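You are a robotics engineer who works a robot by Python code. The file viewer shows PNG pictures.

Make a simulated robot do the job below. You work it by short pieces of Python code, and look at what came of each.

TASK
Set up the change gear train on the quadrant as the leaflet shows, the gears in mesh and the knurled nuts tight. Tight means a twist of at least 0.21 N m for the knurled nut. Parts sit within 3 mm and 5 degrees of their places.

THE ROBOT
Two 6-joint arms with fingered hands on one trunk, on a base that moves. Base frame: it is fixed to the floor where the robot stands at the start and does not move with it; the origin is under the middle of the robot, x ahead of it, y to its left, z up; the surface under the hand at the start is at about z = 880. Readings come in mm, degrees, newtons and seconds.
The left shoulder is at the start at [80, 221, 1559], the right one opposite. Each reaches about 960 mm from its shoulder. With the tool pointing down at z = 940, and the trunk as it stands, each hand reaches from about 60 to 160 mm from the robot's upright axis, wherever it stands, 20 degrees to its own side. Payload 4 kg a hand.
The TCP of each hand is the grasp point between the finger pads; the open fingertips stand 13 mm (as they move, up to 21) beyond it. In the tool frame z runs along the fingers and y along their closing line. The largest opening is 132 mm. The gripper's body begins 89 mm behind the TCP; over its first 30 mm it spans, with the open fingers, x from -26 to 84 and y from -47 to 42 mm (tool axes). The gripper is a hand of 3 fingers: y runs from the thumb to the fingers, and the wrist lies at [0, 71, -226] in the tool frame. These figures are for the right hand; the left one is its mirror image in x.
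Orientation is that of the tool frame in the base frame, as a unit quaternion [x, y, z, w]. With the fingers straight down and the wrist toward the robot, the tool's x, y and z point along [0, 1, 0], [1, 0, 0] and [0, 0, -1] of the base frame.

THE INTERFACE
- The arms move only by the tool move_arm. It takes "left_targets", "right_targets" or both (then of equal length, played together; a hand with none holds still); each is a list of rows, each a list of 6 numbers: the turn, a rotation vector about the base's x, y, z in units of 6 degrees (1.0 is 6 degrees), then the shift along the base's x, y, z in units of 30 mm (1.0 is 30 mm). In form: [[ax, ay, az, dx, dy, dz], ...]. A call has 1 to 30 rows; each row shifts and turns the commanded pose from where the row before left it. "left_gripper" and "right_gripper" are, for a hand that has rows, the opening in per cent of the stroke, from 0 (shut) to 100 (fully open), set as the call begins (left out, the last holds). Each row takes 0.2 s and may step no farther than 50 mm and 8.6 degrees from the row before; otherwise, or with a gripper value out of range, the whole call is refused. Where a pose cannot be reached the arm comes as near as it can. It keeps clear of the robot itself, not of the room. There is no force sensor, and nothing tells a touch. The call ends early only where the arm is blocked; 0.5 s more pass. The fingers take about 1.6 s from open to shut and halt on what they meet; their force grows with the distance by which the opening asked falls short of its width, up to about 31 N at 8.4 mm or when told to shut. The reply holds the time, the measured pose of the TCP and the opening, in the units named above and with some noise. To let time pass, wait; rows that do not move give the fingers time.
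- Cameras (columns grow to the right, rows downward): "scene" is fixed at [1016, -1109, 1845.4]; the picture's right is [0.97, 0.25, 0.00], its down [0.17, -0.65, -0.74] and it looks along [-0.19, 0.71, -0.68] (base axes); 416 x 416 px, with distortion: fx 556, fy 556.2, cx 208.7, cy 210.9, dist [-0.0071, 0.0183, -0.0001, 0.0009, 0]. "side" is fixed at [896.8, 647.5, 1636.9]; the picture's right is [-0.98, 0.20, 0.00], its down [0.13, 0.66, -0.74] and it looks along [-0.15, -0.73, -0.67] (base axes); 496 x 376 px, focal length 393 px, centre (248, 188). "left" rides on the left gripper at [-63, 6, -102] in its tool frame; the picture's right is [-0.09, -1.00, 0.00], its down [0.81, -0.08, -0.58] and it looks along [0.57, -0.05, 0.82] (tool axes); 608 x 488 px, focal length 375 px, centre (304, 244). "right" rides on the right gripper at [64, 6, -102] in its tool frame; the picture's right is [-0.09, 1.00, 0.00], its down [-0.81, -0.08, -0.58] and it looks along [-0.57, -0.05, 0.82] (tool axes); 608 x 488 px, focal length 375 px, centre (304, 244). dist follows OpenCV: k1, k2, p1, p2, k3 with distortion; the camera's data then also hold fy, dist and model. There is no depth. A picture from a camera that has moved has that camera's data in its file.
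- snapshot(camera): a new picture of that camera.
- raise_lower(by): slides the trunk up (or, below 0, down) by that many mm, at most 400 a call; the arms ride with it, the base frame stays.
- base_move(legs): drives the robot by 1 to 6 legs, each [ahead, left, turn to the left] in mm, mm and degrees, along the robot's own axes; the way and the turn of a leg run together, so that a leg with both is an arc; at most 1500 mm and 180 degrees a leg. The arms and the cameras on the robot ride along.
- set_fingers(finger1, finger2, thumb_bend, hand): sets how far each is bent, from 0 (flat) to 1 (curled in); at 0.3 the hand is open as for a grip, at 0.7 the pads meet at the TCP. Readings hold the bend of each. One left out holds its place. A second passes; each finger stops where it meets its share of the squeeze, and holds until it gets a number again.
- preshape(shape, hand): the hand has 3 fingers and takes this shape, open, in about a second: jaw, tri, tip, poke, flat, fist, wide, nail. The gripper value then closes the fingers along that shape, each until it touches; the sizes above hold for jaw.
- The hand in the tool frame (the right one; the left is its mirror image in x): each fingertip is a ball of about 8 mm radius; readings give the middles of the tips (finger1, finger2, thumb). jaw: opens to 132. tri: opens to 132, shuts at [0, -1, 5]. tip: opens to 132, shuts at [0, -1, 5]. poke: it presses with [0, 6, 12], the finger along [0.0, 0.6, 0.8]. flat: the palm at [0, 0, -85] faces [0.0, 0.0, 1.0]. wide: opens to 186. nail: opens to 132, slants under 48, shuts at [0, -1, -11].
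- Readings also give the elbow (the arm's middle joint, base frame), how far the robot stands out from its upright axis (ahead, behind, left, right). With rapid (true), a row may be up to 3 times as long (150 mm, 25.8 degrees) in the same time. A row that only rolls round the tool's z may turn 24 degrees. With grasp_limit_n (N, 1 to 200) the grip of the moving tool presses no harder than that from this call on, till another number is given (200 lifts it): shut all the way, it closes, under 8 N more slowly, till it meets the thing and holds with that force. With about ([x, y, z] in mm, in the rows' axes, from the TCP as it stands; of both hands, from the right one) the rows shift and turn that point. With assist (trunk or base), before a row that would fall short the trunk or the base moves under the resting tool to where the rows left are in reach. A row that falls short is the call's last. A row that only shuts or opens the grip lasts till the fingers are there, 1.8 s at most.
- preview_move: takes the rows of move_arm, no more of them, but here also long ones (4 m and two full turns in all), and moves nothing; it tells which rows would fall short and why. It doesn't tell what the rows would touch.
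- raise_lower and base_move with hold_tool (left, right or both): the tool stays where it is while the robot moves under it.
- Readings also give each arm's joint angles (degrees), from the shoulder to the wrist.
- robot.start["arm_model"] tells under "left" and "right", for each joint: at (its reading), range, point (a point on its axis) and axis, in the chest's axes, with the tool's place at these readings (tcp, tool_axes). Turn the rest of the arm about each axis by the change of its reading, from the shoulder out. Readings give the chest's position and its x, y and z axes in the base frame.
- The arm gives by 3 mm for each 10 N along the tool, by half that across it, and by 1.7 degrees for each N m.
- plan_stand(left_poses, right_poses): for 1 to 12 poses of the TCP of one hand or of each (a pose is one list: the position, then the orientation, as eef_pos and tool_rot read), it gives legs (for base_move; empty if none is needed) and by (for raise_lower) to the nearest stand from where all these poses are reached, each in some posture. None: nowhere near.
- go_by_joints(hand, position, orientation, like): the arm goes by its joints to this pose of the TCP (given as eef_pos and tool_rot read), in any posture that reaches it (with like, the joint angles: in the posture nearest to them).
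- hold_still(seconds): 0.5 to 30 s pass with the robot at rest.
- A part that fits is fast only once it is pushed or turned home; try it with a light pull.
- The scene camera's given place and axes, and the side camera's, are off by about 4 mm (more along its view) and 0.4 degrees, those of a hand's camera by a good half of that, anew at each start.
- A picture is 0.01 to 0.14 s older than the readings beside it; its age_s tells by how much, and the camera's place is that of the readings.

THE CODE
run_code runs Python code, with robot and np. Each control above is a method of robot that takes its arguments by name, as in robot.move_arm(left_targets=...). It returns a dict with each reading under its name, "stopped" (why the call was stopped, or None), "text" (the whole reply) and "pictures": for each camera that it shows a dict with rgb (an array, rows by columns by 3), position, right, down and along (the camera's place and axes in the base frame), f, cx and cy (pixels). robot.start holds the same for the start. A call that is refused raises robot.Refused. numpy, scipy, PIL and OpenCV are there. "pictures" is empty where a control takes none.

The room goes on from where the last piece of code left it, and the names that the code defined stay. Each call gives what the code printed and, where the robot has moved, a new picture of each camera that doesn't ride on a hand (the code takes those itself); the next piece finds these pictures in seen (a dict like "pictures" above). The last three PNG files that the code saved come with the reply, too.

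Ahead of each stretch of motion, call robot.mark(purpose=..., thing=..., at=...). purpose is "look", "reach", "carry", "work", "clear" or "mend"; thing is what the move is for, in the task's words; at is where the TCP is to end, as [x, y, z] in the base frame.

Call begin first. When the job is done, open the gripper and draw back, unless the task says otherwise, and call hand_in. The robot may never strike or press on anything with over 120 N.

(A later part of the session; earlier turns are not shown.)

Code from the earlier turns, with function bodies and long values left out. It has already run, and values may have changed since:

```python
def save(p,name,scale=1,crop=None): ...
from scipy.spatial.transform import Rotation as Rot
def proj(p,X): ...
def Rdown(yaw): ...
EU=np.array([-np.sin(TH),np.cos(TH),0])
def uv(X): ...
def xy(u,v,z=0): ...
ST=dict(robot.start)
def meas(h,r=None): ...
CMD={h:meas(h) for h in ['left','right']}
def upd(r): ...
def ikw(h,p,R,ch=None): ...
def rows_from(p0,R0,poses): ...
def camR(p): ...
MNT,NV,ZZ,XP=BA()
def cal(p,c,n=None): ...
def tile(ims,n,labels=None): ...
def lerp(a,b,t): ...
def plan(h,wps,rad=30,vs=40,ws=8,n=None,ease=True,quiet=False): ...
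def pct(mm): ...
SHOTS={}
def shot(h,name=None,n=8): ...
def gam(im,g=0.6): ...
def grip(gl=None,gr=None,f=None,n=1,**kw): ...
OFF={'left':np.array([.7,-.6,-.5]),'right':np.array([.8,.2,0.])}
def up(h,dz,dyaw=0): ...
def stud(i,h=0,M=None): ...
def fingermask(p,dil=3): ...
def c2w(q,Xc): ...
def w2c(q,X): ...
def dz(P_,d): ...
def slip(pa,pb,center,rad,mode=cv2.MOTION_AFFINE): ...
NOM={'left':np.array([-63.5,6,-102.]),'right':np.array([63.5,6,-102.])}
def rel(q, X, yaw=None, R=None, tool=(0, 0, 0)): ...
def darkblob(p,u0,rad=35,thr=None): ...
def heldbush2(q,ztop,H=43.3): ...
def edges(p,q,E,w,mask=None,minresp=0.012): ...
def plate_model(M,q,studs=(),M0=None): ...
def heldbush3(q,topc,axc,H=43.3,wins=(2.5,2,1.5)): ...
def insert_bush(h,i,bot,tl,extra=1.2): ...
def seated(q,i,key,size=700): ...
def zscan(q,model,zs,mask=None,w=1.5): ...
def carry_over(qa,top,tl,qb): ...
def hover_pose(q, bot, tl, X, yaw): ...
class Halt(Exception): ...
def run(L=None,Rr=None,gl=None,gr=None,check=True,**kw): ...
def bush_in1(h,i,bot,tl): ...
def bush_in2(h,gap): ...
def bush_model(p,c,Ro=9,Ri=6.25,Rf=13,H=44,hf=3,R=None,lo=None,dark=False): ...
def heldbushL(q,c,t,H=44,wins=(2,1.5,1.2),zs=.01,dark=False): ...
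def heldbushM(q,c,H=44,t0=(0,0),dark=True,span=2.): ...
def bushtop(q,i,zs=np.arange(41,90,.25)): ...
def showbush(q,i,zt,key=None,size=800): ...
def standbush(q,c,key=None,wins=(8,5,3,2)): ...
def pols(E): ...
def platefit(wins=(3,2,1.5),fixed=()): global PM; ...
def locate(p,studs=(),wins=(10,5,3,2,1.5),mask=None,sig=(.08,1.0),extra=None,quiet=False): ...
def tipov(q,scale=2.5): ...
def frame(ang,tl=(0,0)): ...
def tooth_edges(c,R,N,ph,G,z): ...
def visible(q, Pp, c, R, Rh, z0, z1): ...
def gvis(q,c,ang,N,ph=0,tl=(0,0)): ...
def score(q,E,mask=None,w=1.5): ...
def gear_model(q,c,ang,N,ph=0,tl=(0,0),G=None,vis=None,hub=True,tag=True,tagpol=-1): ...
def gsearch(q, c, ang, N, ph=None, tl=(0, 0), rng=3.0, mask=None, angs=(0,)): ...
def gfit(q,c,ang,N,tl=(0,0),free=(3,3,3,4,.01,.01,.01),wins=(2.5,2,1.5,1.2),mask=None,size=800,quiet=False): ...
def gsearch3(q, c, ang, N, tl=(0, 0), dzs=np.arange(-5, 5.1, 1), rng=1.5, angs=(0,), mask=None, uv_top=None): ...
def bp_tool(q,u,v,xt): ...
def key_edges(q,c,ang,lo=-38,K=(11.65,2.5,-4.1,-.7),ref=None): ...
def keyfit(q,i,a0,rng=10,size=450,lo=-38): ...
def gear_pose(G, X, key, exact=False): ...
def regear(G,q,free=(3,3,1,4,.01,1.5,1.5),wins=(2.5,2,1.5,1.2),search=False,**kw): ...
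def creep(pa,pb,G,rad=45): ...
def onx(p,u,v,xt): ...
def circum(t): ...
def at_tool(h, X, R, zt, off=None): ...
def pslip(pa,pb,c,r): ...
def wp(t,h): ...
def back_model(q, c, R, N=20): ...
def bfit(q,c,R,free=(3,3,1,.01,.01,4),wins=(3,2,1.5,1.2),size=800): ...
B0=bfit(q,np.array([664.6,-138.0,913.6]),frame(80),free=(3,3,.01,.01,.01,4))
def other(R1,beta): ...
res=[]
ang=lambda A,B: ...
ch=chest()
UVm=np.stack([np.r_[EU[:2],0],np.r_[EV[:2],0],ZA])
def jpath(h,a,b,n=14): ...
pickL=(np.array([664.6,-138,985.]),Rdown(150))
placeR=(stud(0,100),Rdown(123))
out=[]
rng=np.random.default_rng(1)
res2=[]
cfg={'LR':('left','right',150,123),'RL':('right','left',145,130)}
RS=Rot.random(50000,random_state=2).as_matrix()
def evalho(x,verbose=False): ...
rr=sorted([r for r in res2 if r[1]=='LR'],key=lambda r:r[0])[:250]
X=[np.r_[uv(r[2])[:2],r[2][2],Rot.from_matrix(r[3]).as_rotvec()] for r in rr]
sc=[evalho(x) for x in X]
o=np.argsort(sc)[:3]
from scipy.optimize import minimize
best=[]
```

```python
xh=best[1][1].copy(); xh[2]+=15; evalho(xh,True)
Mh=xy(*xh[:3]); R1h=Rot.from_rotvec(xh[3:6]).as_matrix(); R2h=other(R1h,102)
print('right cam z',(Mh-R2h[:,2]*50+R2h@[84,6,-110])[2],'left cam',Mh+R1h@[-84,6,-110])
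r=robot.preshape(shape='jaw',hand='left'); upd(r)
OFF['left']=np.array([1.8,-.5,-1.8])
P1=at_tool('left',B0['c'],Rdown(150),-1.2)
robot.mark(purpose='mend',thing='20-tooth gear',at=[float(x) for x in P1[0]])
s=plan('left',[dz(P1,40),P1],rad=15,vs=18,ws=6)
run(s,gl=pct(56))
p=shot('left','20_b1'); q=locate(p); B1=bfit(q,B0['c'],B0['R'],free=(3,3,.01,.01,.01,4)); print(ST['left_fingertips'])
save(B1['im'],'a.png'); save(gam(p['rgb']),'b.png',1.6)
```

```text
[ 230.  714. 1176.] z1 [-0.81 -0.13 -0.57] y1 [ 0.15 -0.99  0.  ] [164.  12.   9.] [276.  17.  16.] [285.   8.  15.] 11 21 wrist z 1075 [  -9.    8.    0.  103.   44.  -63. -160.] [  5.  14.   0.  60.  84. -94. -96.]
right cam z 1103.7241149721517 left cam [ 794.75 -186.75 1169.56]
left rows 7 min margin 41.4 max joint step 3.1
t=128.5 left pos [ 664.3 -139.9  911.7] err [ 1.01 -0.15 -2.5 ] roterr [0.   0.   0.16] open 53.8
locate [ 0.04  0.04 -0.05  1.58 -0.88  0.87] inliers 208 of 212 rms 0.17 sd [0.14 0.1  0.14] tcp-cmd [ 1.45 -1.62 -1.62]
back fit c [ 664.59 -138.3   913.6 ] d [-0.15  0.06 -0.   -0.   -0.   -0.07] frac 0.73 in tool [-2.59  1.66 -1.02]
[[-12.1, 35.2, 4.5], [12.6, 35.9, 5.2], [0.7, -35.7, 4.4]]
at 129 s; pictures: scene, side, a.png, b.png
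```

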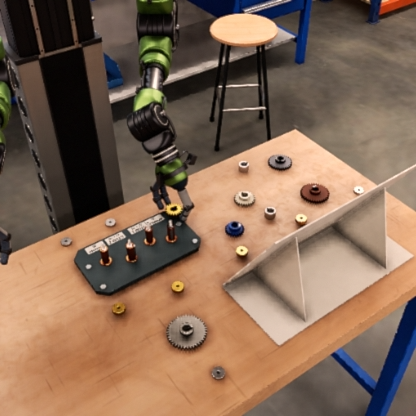

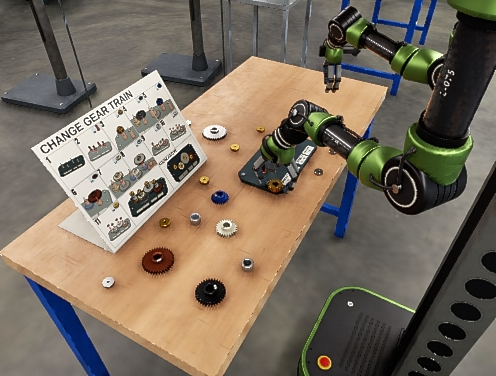

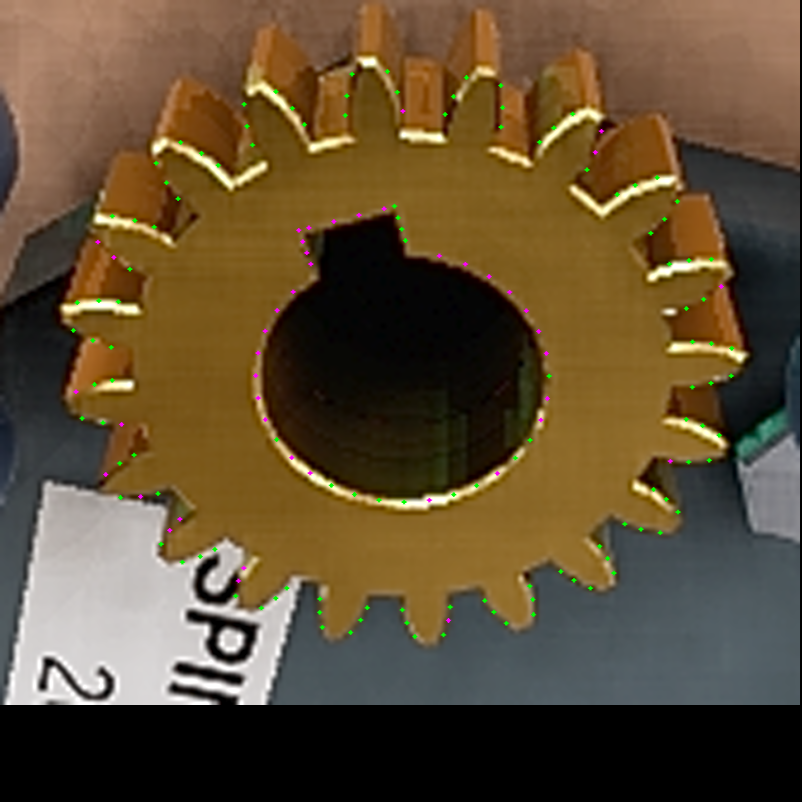

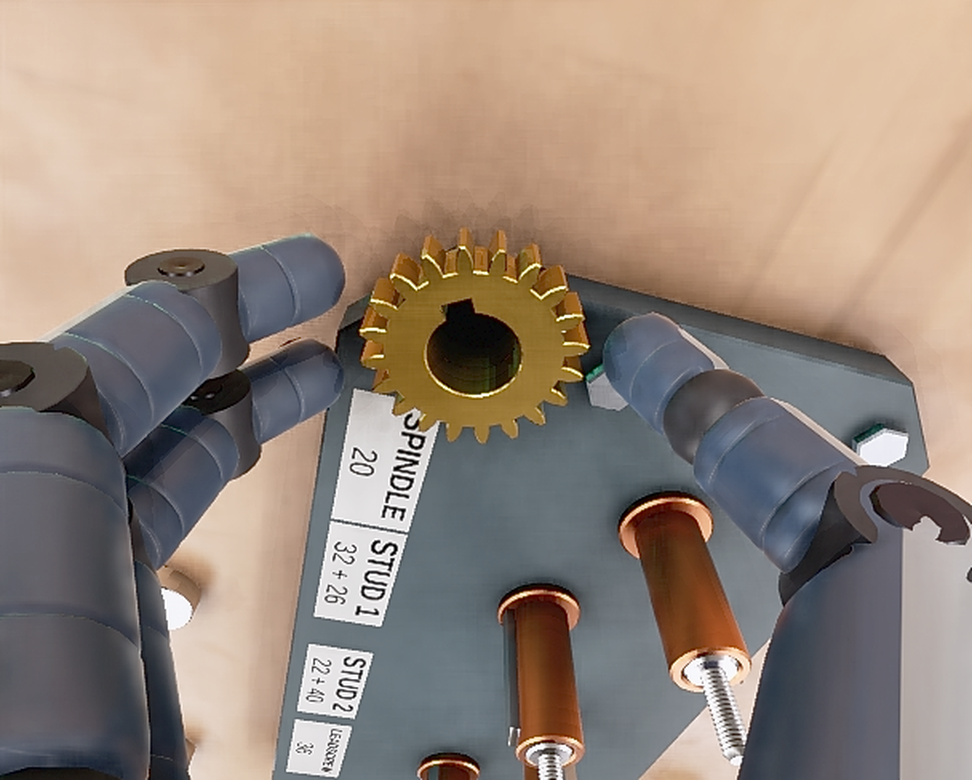

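```python
grip(gl=0,f=12)
pc=shot('left','20_b2'); q=locate(pc); B2=bfit(q,B1['c'],B1['R'],free=(3,3,1,2,2,4)); print(circum(ST['left_fingertips']))
run([up('left',d) for d in (4,12,20,25)])
pc2=shot('left','20_b3'); print('slip',slip(pc,pc2,proj(q,B2['c']),45)); q=locate(pc2)
def follow(B,q): 
    M=camR(q)@camR(B['q']).T; return c2w(q,w2c(B['q'],B['c'])),M@B['R']
B3=bfit(q,*follow(B2,q),free=(3,3,1.5,2,2,4)); print(circum(ST['left_fingertips']),B3['R'][:,2])
save(tile([B2['im'],B3['im']],2),'a.png'); save(gam(pc2['rgb']),'b.png',1.6)
```

```text
t=130.0 left pos [ 664.3 -139.8  911.4] err [ 1.01 -0.05 -2.8 ] roterr [ 0.06 -0.1   0.  ] open 37.7
left tips [[-12.0, 27.0, 5.8], [11.3, 26.5, 5.1], [0.1, -27.3, 3.4]] [0.59, 0.59, 0.58]
locate [ 0.05 -0.01 -0.06  1.47 -0.98  0.89] inliers 196 of 200 rms 0.18 sd [0.17 0.13 0.17] tcp-cmd [ 1.33 -1.63 -1.91]
back fit c [ 663.21 -139.38  910.96] d [-1.29  1.19 -2.64 -0.38  1.1  -2.99] frac 0.79 in tool [-1.02  2.22  1.33]
[-0.9  1.5 19.8]
t=131.3 left pos [ 664.1 -139.9  935.4] err [ 0.81 -0.15 -3.8 ] roterr [ 0.06 -0.1   0.  ] open 37.0
slip (array([-0.04, -1.92]), 1.0043423175811768, 0.76)
locate [ 0.07 -0.09 -0.02 -0.07 -1.83  0.09] inliers 222 of 226 rms 0.18 sd [0.17 0.13 0.16] tcp-cmd [ 1.99 -1.98 -2.61]
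back fit c [ 664.2  -139.16  934.98] d [ 0.55 -0.14 -0.21  0.09 -0.2  -0.91] frac 0.72 in tool [-1.69  2.22  1.61]
[ 0.1  2.2 18.7] [-0.    0.02  1.  ]
at 131 s; pictures: scene, side, a.png, b.png
```

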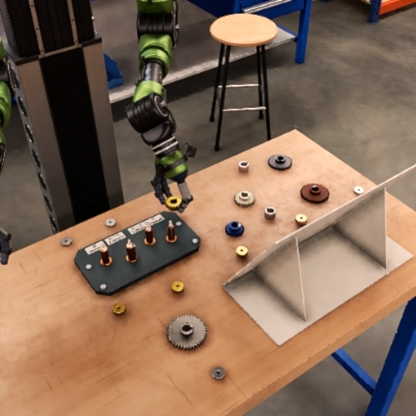

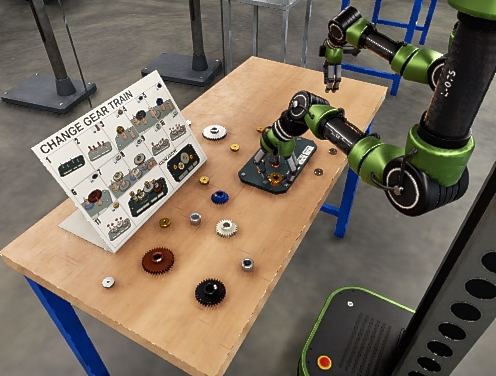

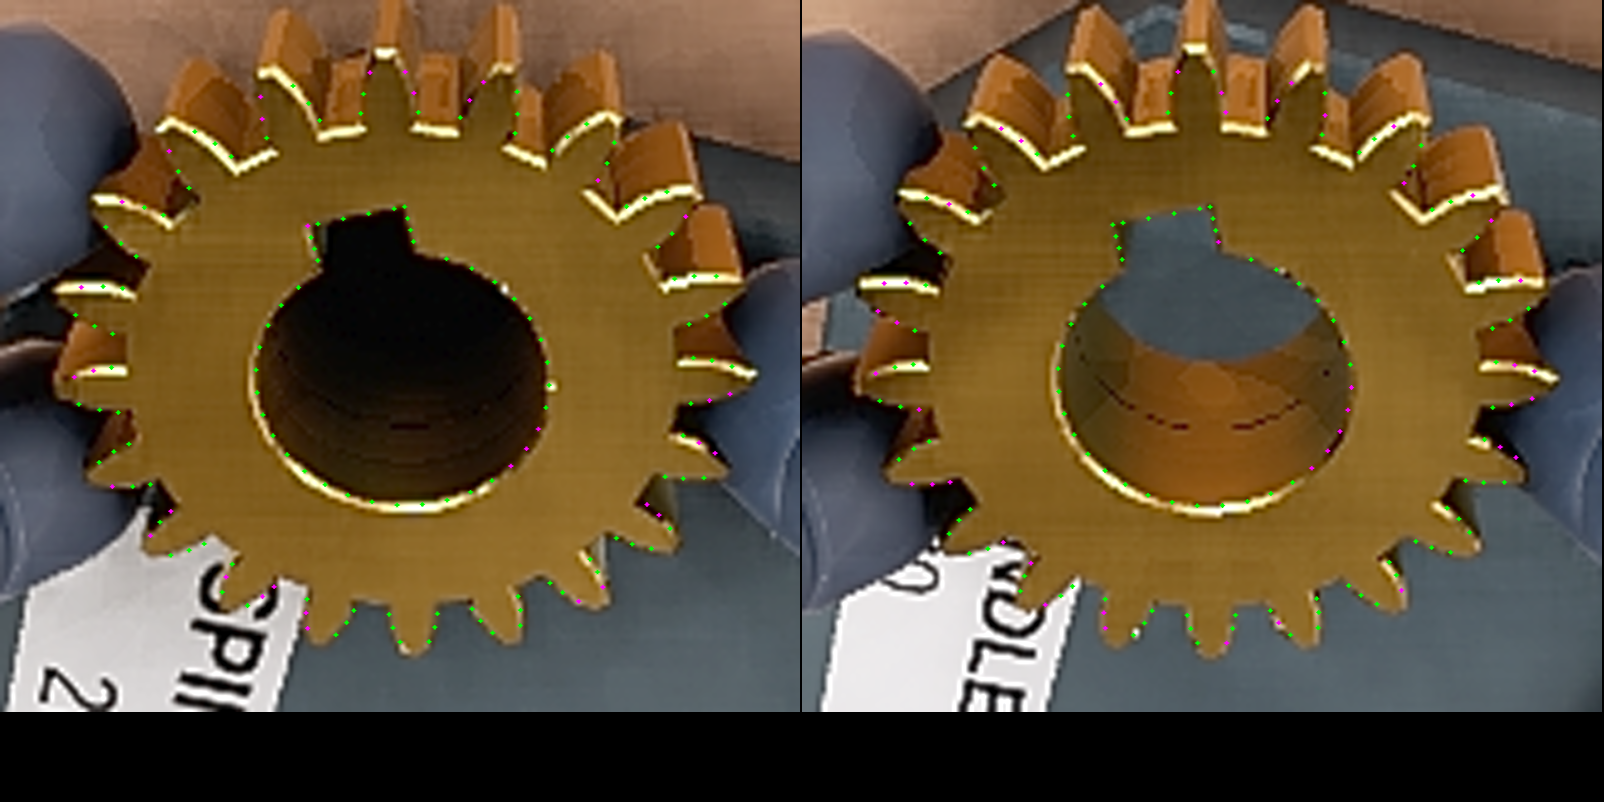

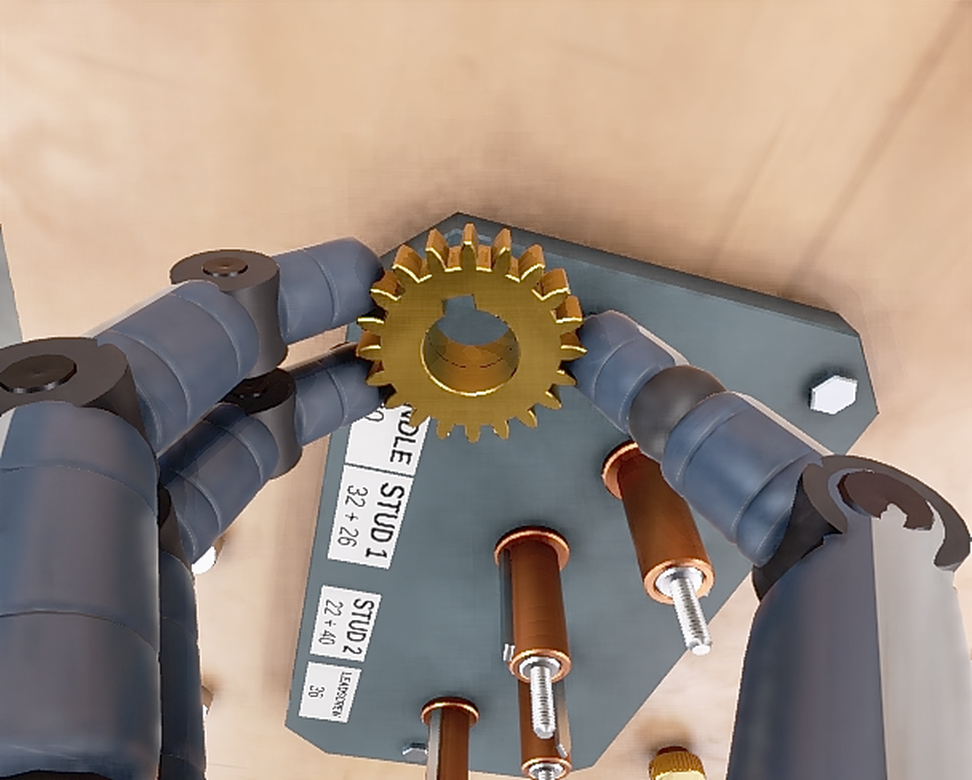

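```python
def handpts(h,P_):
    sx=1 if h=='right' else -1
    L=np.array([[0,0,14],[28,82,-40],[-28,82,-40],[28,-84,-40],[-28,-84,-40],[84*sx,42,-100],[84*sx,-47,-100],[84*sx,6,-130],[-26*sx,42,-110],[-26*sx,-47,-110],[0,71,-226]])
    return P_[0]+L@P_[1].T
gl_=np.array([-1.8,2,4.]); gr_=np.array([-1,2,5.])
PL=(Mh-R1h@gl_,R1h); PR=(Mh-R2h@gr_,R2h); PR0=(PR[0]-R2h[:,2]*45,R2h); PR1=(PR[0]-R2h[:,2]*100,R2h)
sL=plan('left',[(np.array([668,-142,1000.]),Rdown(150)),PL],rad=40,vs=24,ws=5)
sR=plan('right',[PR1,PR0],rad=45,vs=36,ws=7.5)
n=max(len(sL),len(sR)); sL=plan('left',[(np.array([668,-142,1000.]),Rdown(150)),PL],rad=40,vs=24,ws=5,n=n-2); sL=sL+[sL[-1]]*(n-len(sL))
print('min z right',min(handpts('right',x)[:,2].min() for x in sR),'tcp dist',[round(np.linalg.norm(a[0]-b[0])) for a,b in zip(sL,sR)])
run(sL,sR,preview=True,check=False) if False else None
print(robot.preview_move(left_targets=rows_from(*CMD['left'],sL),right_targets=rows_from(*CMD['right'],sR))['text'])
```

```text
left rows 17 min margin 12.1 max joint step 6.1
right rows 21 min margin 9.6 max joint step 8.0
left rows 19 min margin 12.1 max joint step 5.4
min z right 994.108620680647 tcp dist [446, 430, 411, 391, 369, 347, 325, 303, 282, 260, 239, 219, 199, 179, 161, 144, 124, 94, 71, 58, 54]
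every row is in reach
left fingertips at the last pose, as now bent (base frame): [[683.0, -261.0, 1165.0], [673.0, -271.0, 1185.0], [713.0, -304.0, 1175.0]]
right fingertips at the last pose, as now bent (base frame): [[653.0, -311.0, 1173.0], [670.0, -327.0, 1168.0], [677.0, -290.0, 1124.0]]
at 131 s; pictures: scene, side
```

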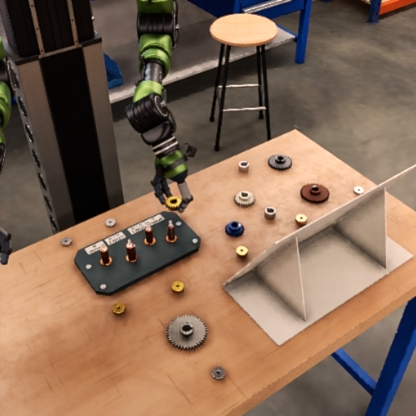

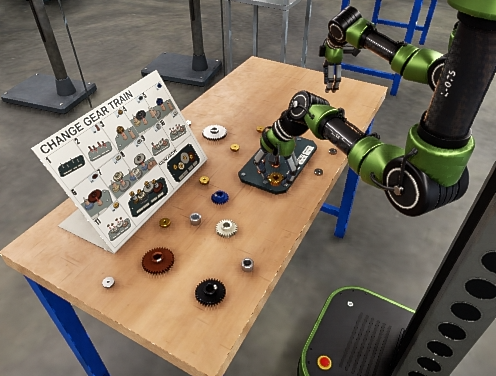

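```python
robot.mark(purpose='mend',thing='20-tooth gear (turn it hub up by passing it over)',at=[float(x) for x in PL[0]])
run(sL,sR,gr=pct(62))
pl=shot('left','ho_l'); pr=shot('right','ho_r')
print('slip',slip(pc2,pl,proj(B3['q'],B3['c']),40))
save(gam(pl['rgb']),'a.png',1.6); save(gam(pr['rgb']),'b.png',1.6)
```

```text
t=136.6 left pos [ 699.7 -282.5 1177.5] err [ 1.77  0.11 -1.92] roterr [-0.08 -0.01  0.09] open 36.7
t=136.6 right pos [ 665.5 -307.7 1146.3] err [1.65 0.22 0.62] roterr [-0.03  0.15  0.1 ] open 61.2
slip (array([ 0.17, -1.83]), 1.0016655921936035, 0.396)
at 137 s; pictures: scene, side, a.png, b.png
```

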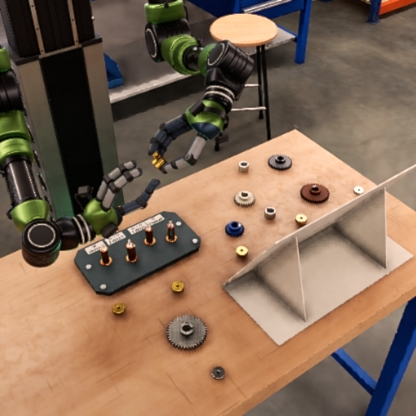

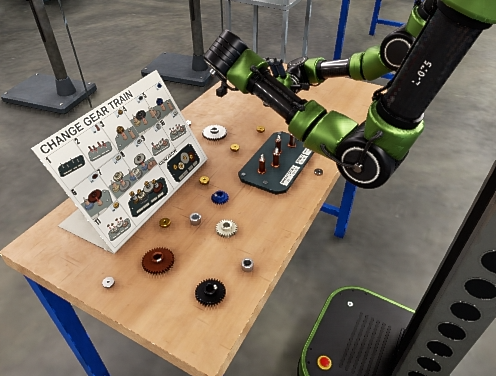

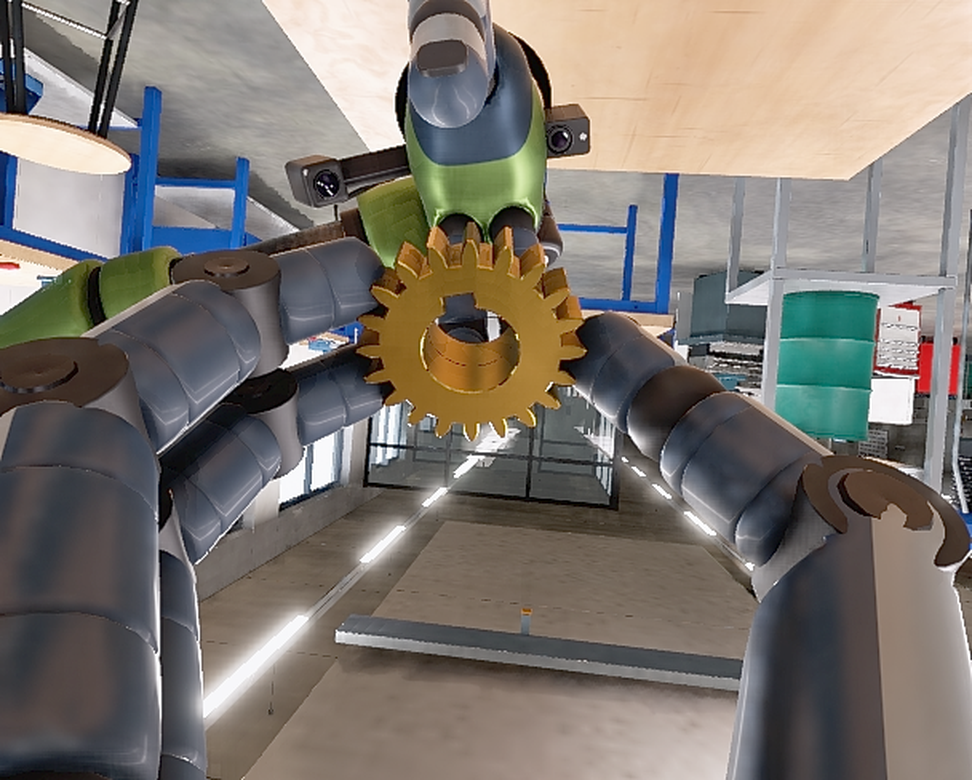

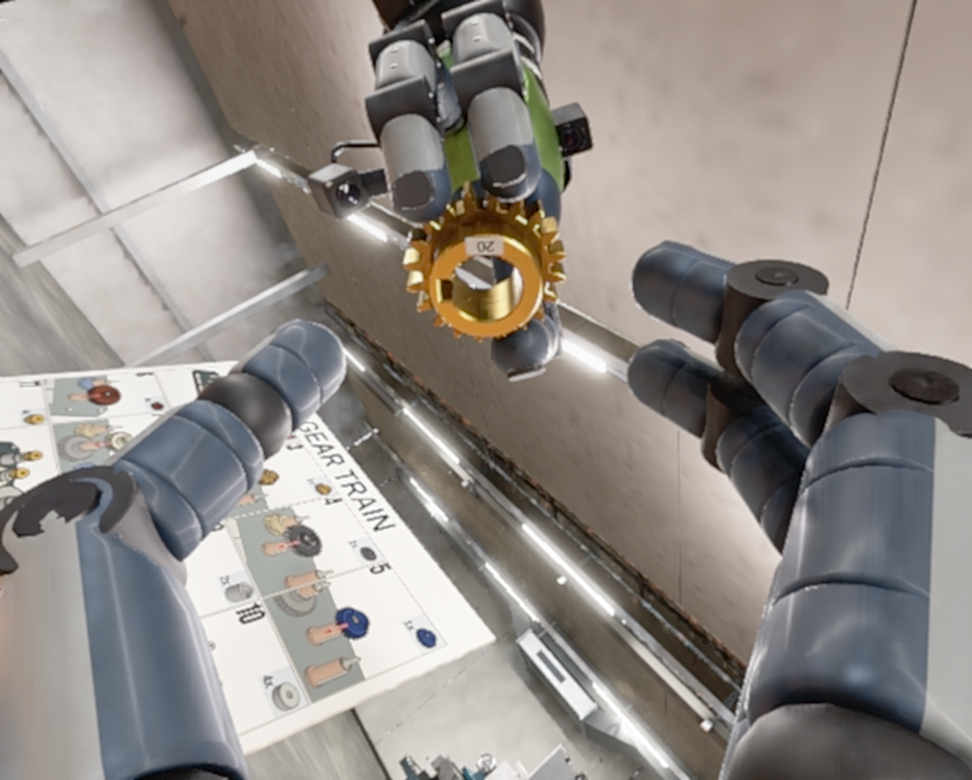

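```python
TC={}
for h in ('left','right'):
    Rs=[Rot.from_quat(p['st'][h+'_tool_rot']).as_matrix().T@camR(cal(p,h)) for p in SHOTS.values() if p['hand']==h]
    Rm=Rot.from_matrix(Rs).mean(); print(h,len(Rs),np.degrees((Rot.from_matrix(Rs)*Rm.inv()).magnitude()).max()); TC[h]=Rm.as_matrix()
def toolcam(p,yaw=123.,O=np.zeros(3)):
    h=p['hand']; R=Rdown(yaw); Rc=R@TC[h]; q=dict(p); q.update(position=O+R@NOM[h]+Rc@MNT[h][3:6],right=Rc[:,0],down=Rc[:,1],along=Rc[:,2],cmd=(O.copy(),R)); return q
vq=toolcam(pr); Rv=vq['cmd'][1]
c=Rv@np.array([-1,2,55.]); print(proj(vq,c+[0,0,20]))
c,a=gsearch3(vq,c,295,20,dzs=np.arange(-4,4.1,2),rng=2,angs=(-8,-4,0,4,8),uv_top=np.array([486/1.6,286/1.6]))
H0=gfit(vq,c,a,20,free=(3,3,3,5,.01,2,2),mask=np.zeros(pr['rgb'].shape[:2],bool)); save(H0['im'],'a.png')
print('by readings',meas('right')[1].T@(meas('left')[0]+meas('left')[1]@[-.3,1.8,-1]-meas('right')[0]))
save(gam(pr['rgb']),'b.png',7,crop=(225,10,365,150)); save(gam(pl['rgb']),'c.png',8,crop=(235,0,335,100))
```

```text
left 50 0.252606863952651
right 16 0.25581936010505274
[307.03 180.22]
gear 20 c [  0.64   1.22 -55.42] key 299.9 ph -7.0 tilt [-0.31  0.7 ] frac 0.71 rms 0.38 in tool [-1.2   0.68 55.42]
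by readings [-1.49  1.62 53.56]
at 137 s; pictures: a.png, b.png, c.png
```

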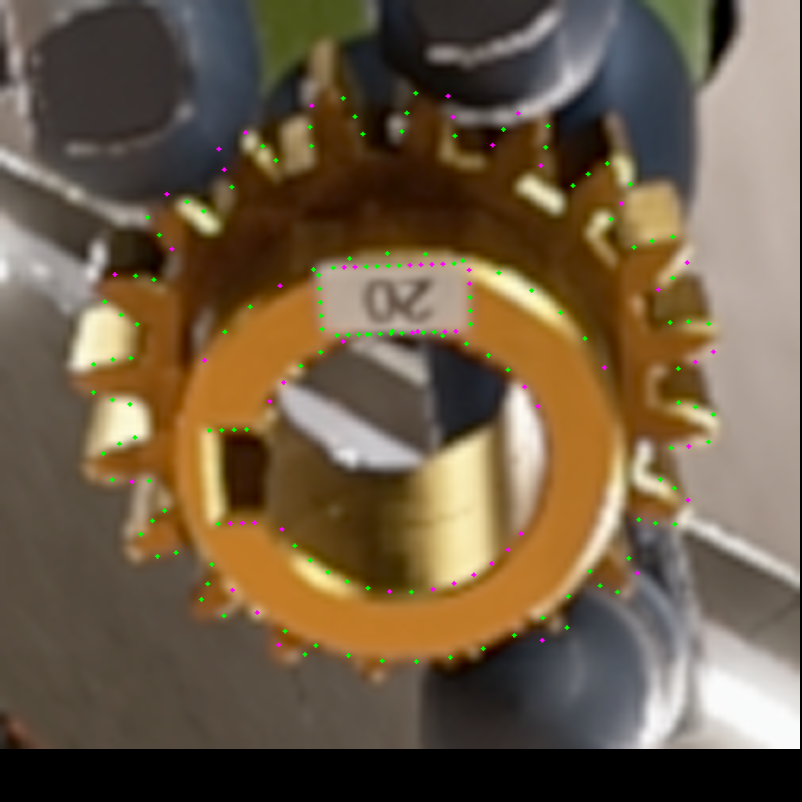

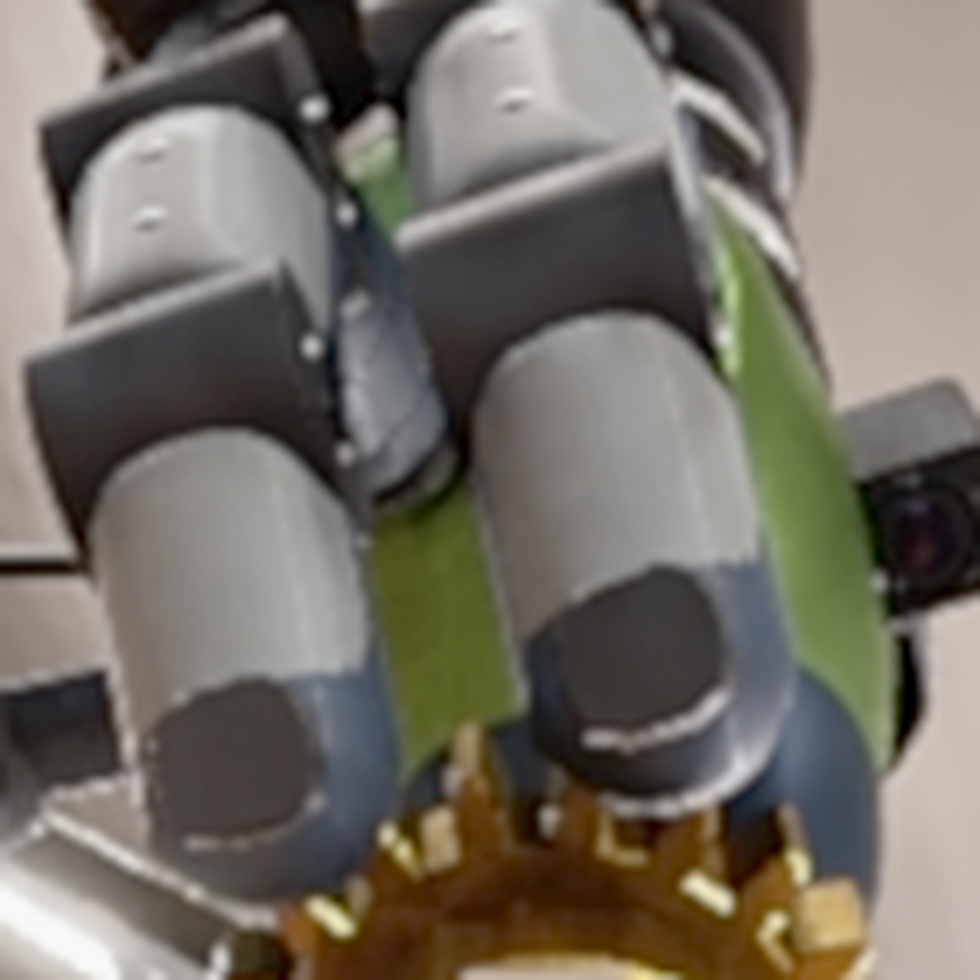

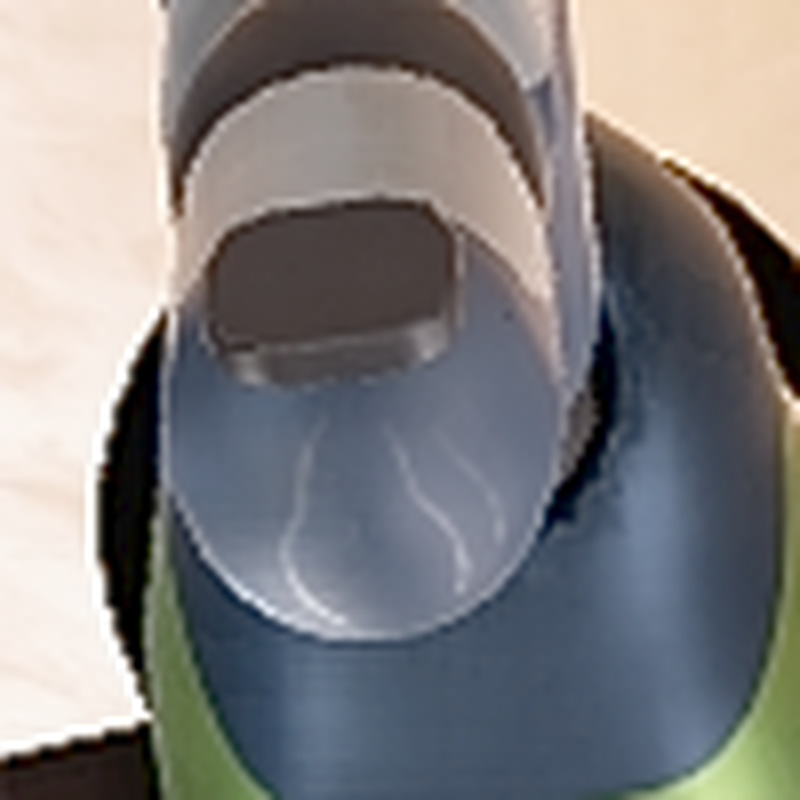

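```python
c0=CMD['right']; P2=(c0[0]+R2h@[-.2,-.4,44.5],R2h)
s=plan('right',[P2],vs=13)
run(None,s)
pl=shot('left','ho_l2'); pr=shot('right','ho_r2'); vq=toolcam(pr)
c,a=gsearch3(vq,Rv@np.array([-1,1.2,10.5]),300,20,dzs=np.arange(-2,2.1,1),rng=2,angs=(-3,0,3),mask=fingermask(vq))
H1=gfit(vq,c,a,20,free=(3,3,2,5,.01,2,2))
print('by readings',meas('right')[1].T@(meas('left')[0]+meas('left')[1]@[-.3,1.8,-1]-meas('right')[0]))
save(H1['im'],'c.png'); save(gam(pl['rgb']),'a.png',1.6); save(gam(pr['rgb']),'b.png',1.6)
```

```text
right rows 6 min margin 17.8 max joint step 2.4
t=138.1 right pos [ 693.9 -283.2 1170.2] err [ 2.3   0.58 -0.54] roterr [0.09 0.16 0.17] open 61.2
gear 20 c [ -1.04   2.42 -12.42] key 300.0 ph -7.0 tilt [-0.27  0.13] frac 0.76 rms 0.33 in tool [-0.45  2.59 12.42]
by readings [-0.81  3.21  9.3 ]
at 138 s; pictures: scene, side, c.png, a.png, b.png
```

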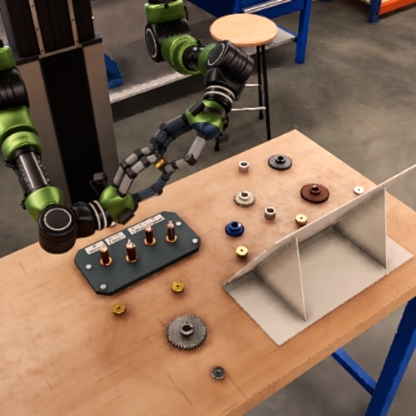

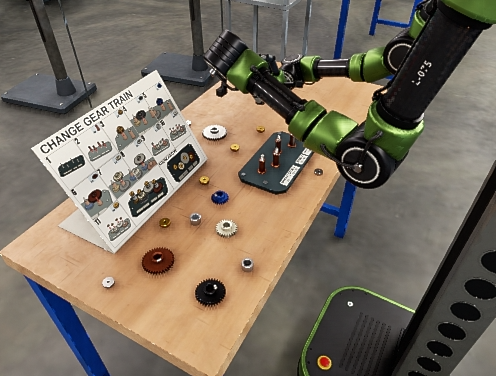

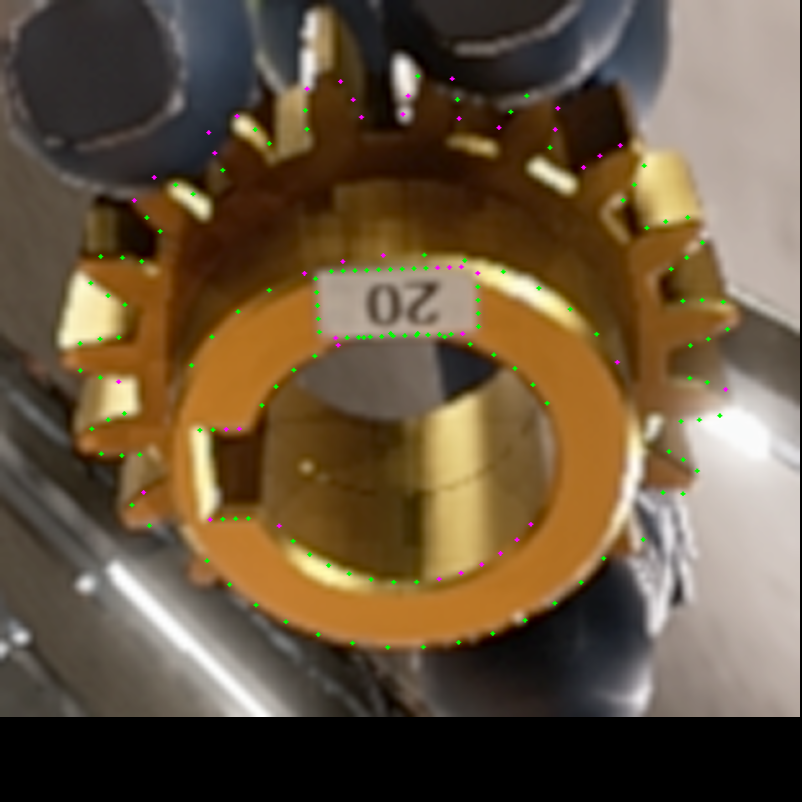

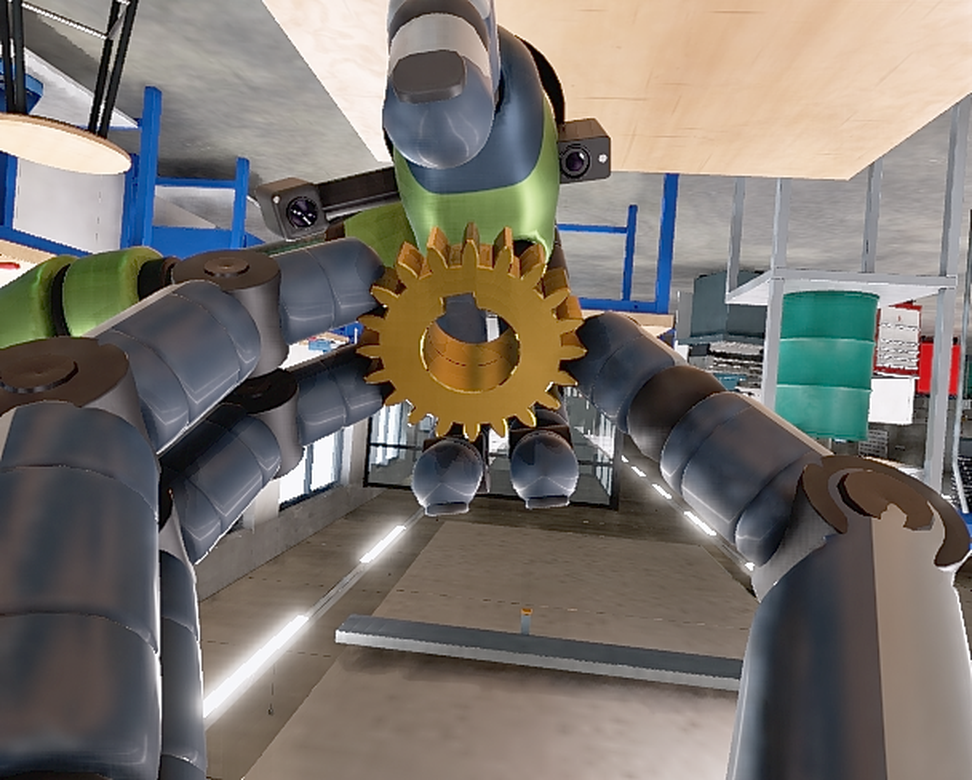

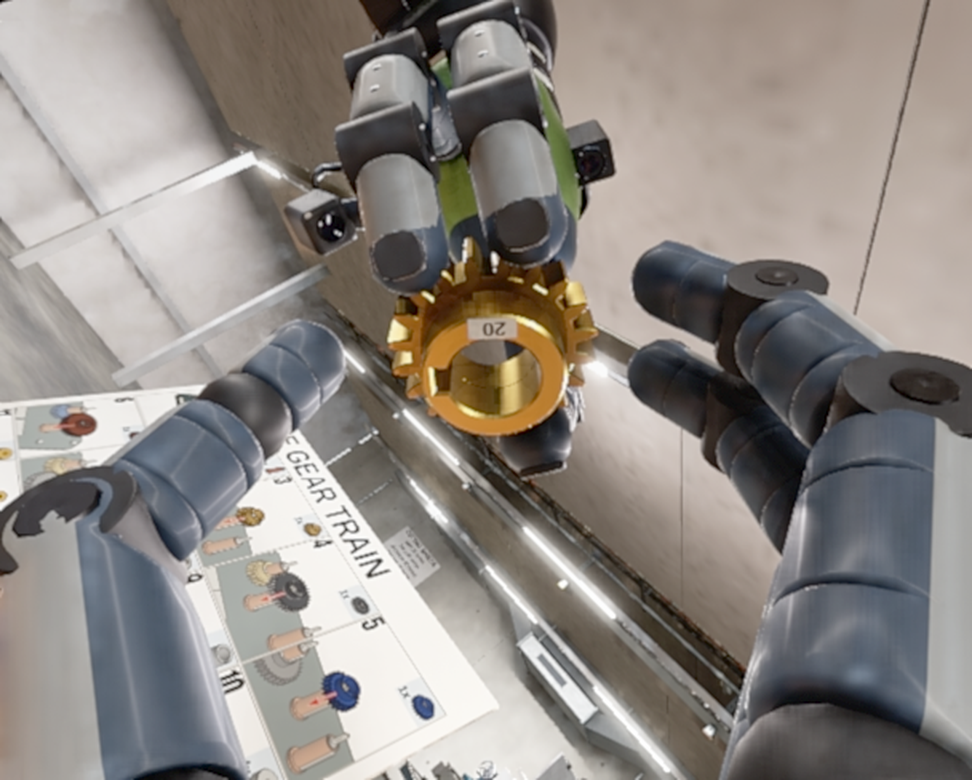

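```python
run(None,[(CMD['right'][0]+R2h@[0,.7,2.],R2h)])
grip(gr=0,f=13)
print(circum(ST['right_fingertips']))
pl=shot('left','ho_l3'); pr=shot('right','ho_r3'); vq=toolcam(pr)
c,a=gsearch3(vq,H1['c']+[0,0,2],300,20,dzs=np.arange(-2,2.1,1),rng=2,angs=(-3,0,3),mask=fingermask(vq))
H2=gfit(vq,c,a,20,free=(3,3,2,5,.01,2,2))
save(gam(pl['rgb']),'a.png',1.6); save(gam(pr['rgb']),'b.png',1.6)
```

```text
t=138.8 right pos [ 694.8 -282.8 1171.5] err [ 2.16  0.26 -0.95] roterr [0.09 0.16 0.17] open 61.2
t=140.4 right pos [ 694.9 -282.7 1171.6] err [ 2.26  0.36 -0.85] roterr [0.09 0.16 0.17] open 36.7
right tips [[12.3, 27.0, 5.0], [-12.7, 25.8, 5.7], [0.4, -25.9, 3.9]] [0.59, 0.59, 0.59]
[ 1.   2.3 19.2]
gear 20 c [ -0.34   2.14 -10.45] key 300.5 ph -7.0 tilt [-0.23 -0.83] frac 0.73 rms 0.36 in tool [-0.88  1.98 10.45]
at 140 s; pictures: scene, side, a.png, b.png
```

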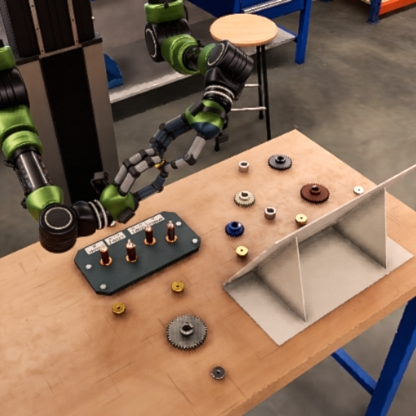

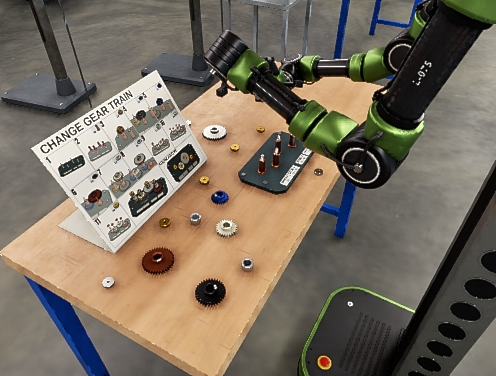

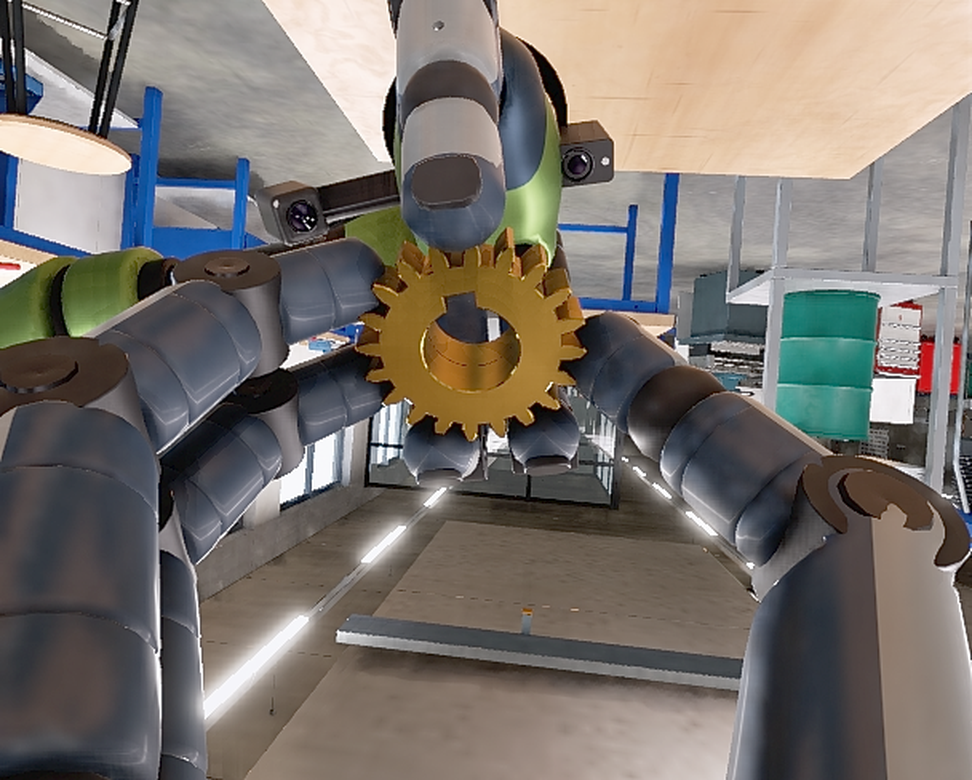

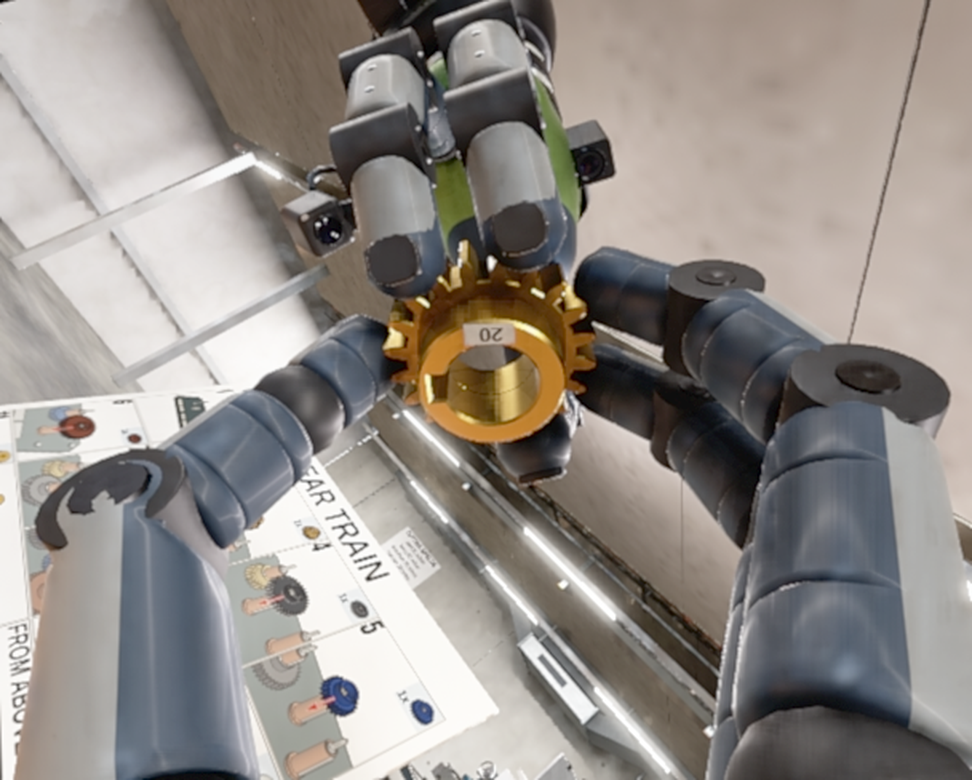

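```python
def lagsim(P0,rows,order=1,dt=.01):
    Pp=np.array([P0]+[r for r in rows]); T=np.arange(0,len(rows)*.2+1.2,dt); A=np.stack([np.interp(np.floor(T*10)/10+.1,np.arange(len(Pp))*.2,Pp[:,i]) for i in range(Pp.shape[1])],1)
    for k in range(order):
        tau=.25/order; x=A[0]*0+P0; o=[]
        for a in A: x=x+(a-x)*dt/tau; o.append(x)
        A=np.array(o)
    return A
rows=np.array([[-12.7,38.8,-12.3],[-11.6,35.5,-1.5],[-10.4,31.6,9],[-8.6,26.3,18.6],[-5.3,16.1,20],[-1.9,5.8,20],[0,0,12.7],[0,0,5.3],[0,0,1.4],[0,0,0]])
for o in (1,2):
    A=lagsim(np.array([-13.3,40.5,-17.6]),rows,o); r_=np.hypot(A[:,0],A[:,1]); print(o,'h at 25 mm',48+A[np.argmax(r_<25),2],'h at 33',48+A[np.argmax(r_<33),2])
robot.mark(purpose='clear',thing='20-tooth gear',at=[float(x) for x in CMD['left'][0]-R1h[:,2]*50])
grip(gl=pct(64))
pr2=shot('right','ho_r4'); print('slip',slip(pr,pr2,np.array([306,238]),30))
run(plan('left',[(CMD['left'][0]-R1h[:,2]*50,R1h)],vs=18))
pr2=shot('right','ho_r5'); vq=toolcam(pr2); H3=gfit(vq,H2['c'],H2['ang'],20,free=(3,3,1,5,.01,2,2),wins=(4,2.5,2,1.5,1.2))
save(gam(pr2['rgb']),'b.png',1.6)
```

```text
1 h at 25 mm 63.11362035238256 h at 33 56.08590299044838
2 h at 25 mm 64.48515087268541 h at 33 56.60249219757453
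t=141.8 left pos [ 698.1 -281.9 1177.9] err [ 0.17  0.71 -1.52] roterr [-0.08 -0.01  0.09] open 63.2
left tips [[-11.8, 40.2, 4.9], [12.2, 38.6, 5.3], [-0.1, -41.8, 4.1]] [0.51, 0.51, 0.51]
slip (array([-1.32,  0.79]), 0.9984967708587646, 0.958)
left rows 4 min margin 11.4 max joint step 2.4
t=143.1 left pos [ 730.5 -253.7 1206.9] err [ 1.68  1.88 -1.08] roterr [-0.08 -0.01  0.09] open 63.3
gear 20 c [  0.11   1.76 -10.56] key 302.0 ph -7.0 tilt [-0.85 -0.58] frac 0.77 rms 0.36 in tool [-1.05  1.41 10.56]
at 143 s; pictures: scene, side, b.png
```

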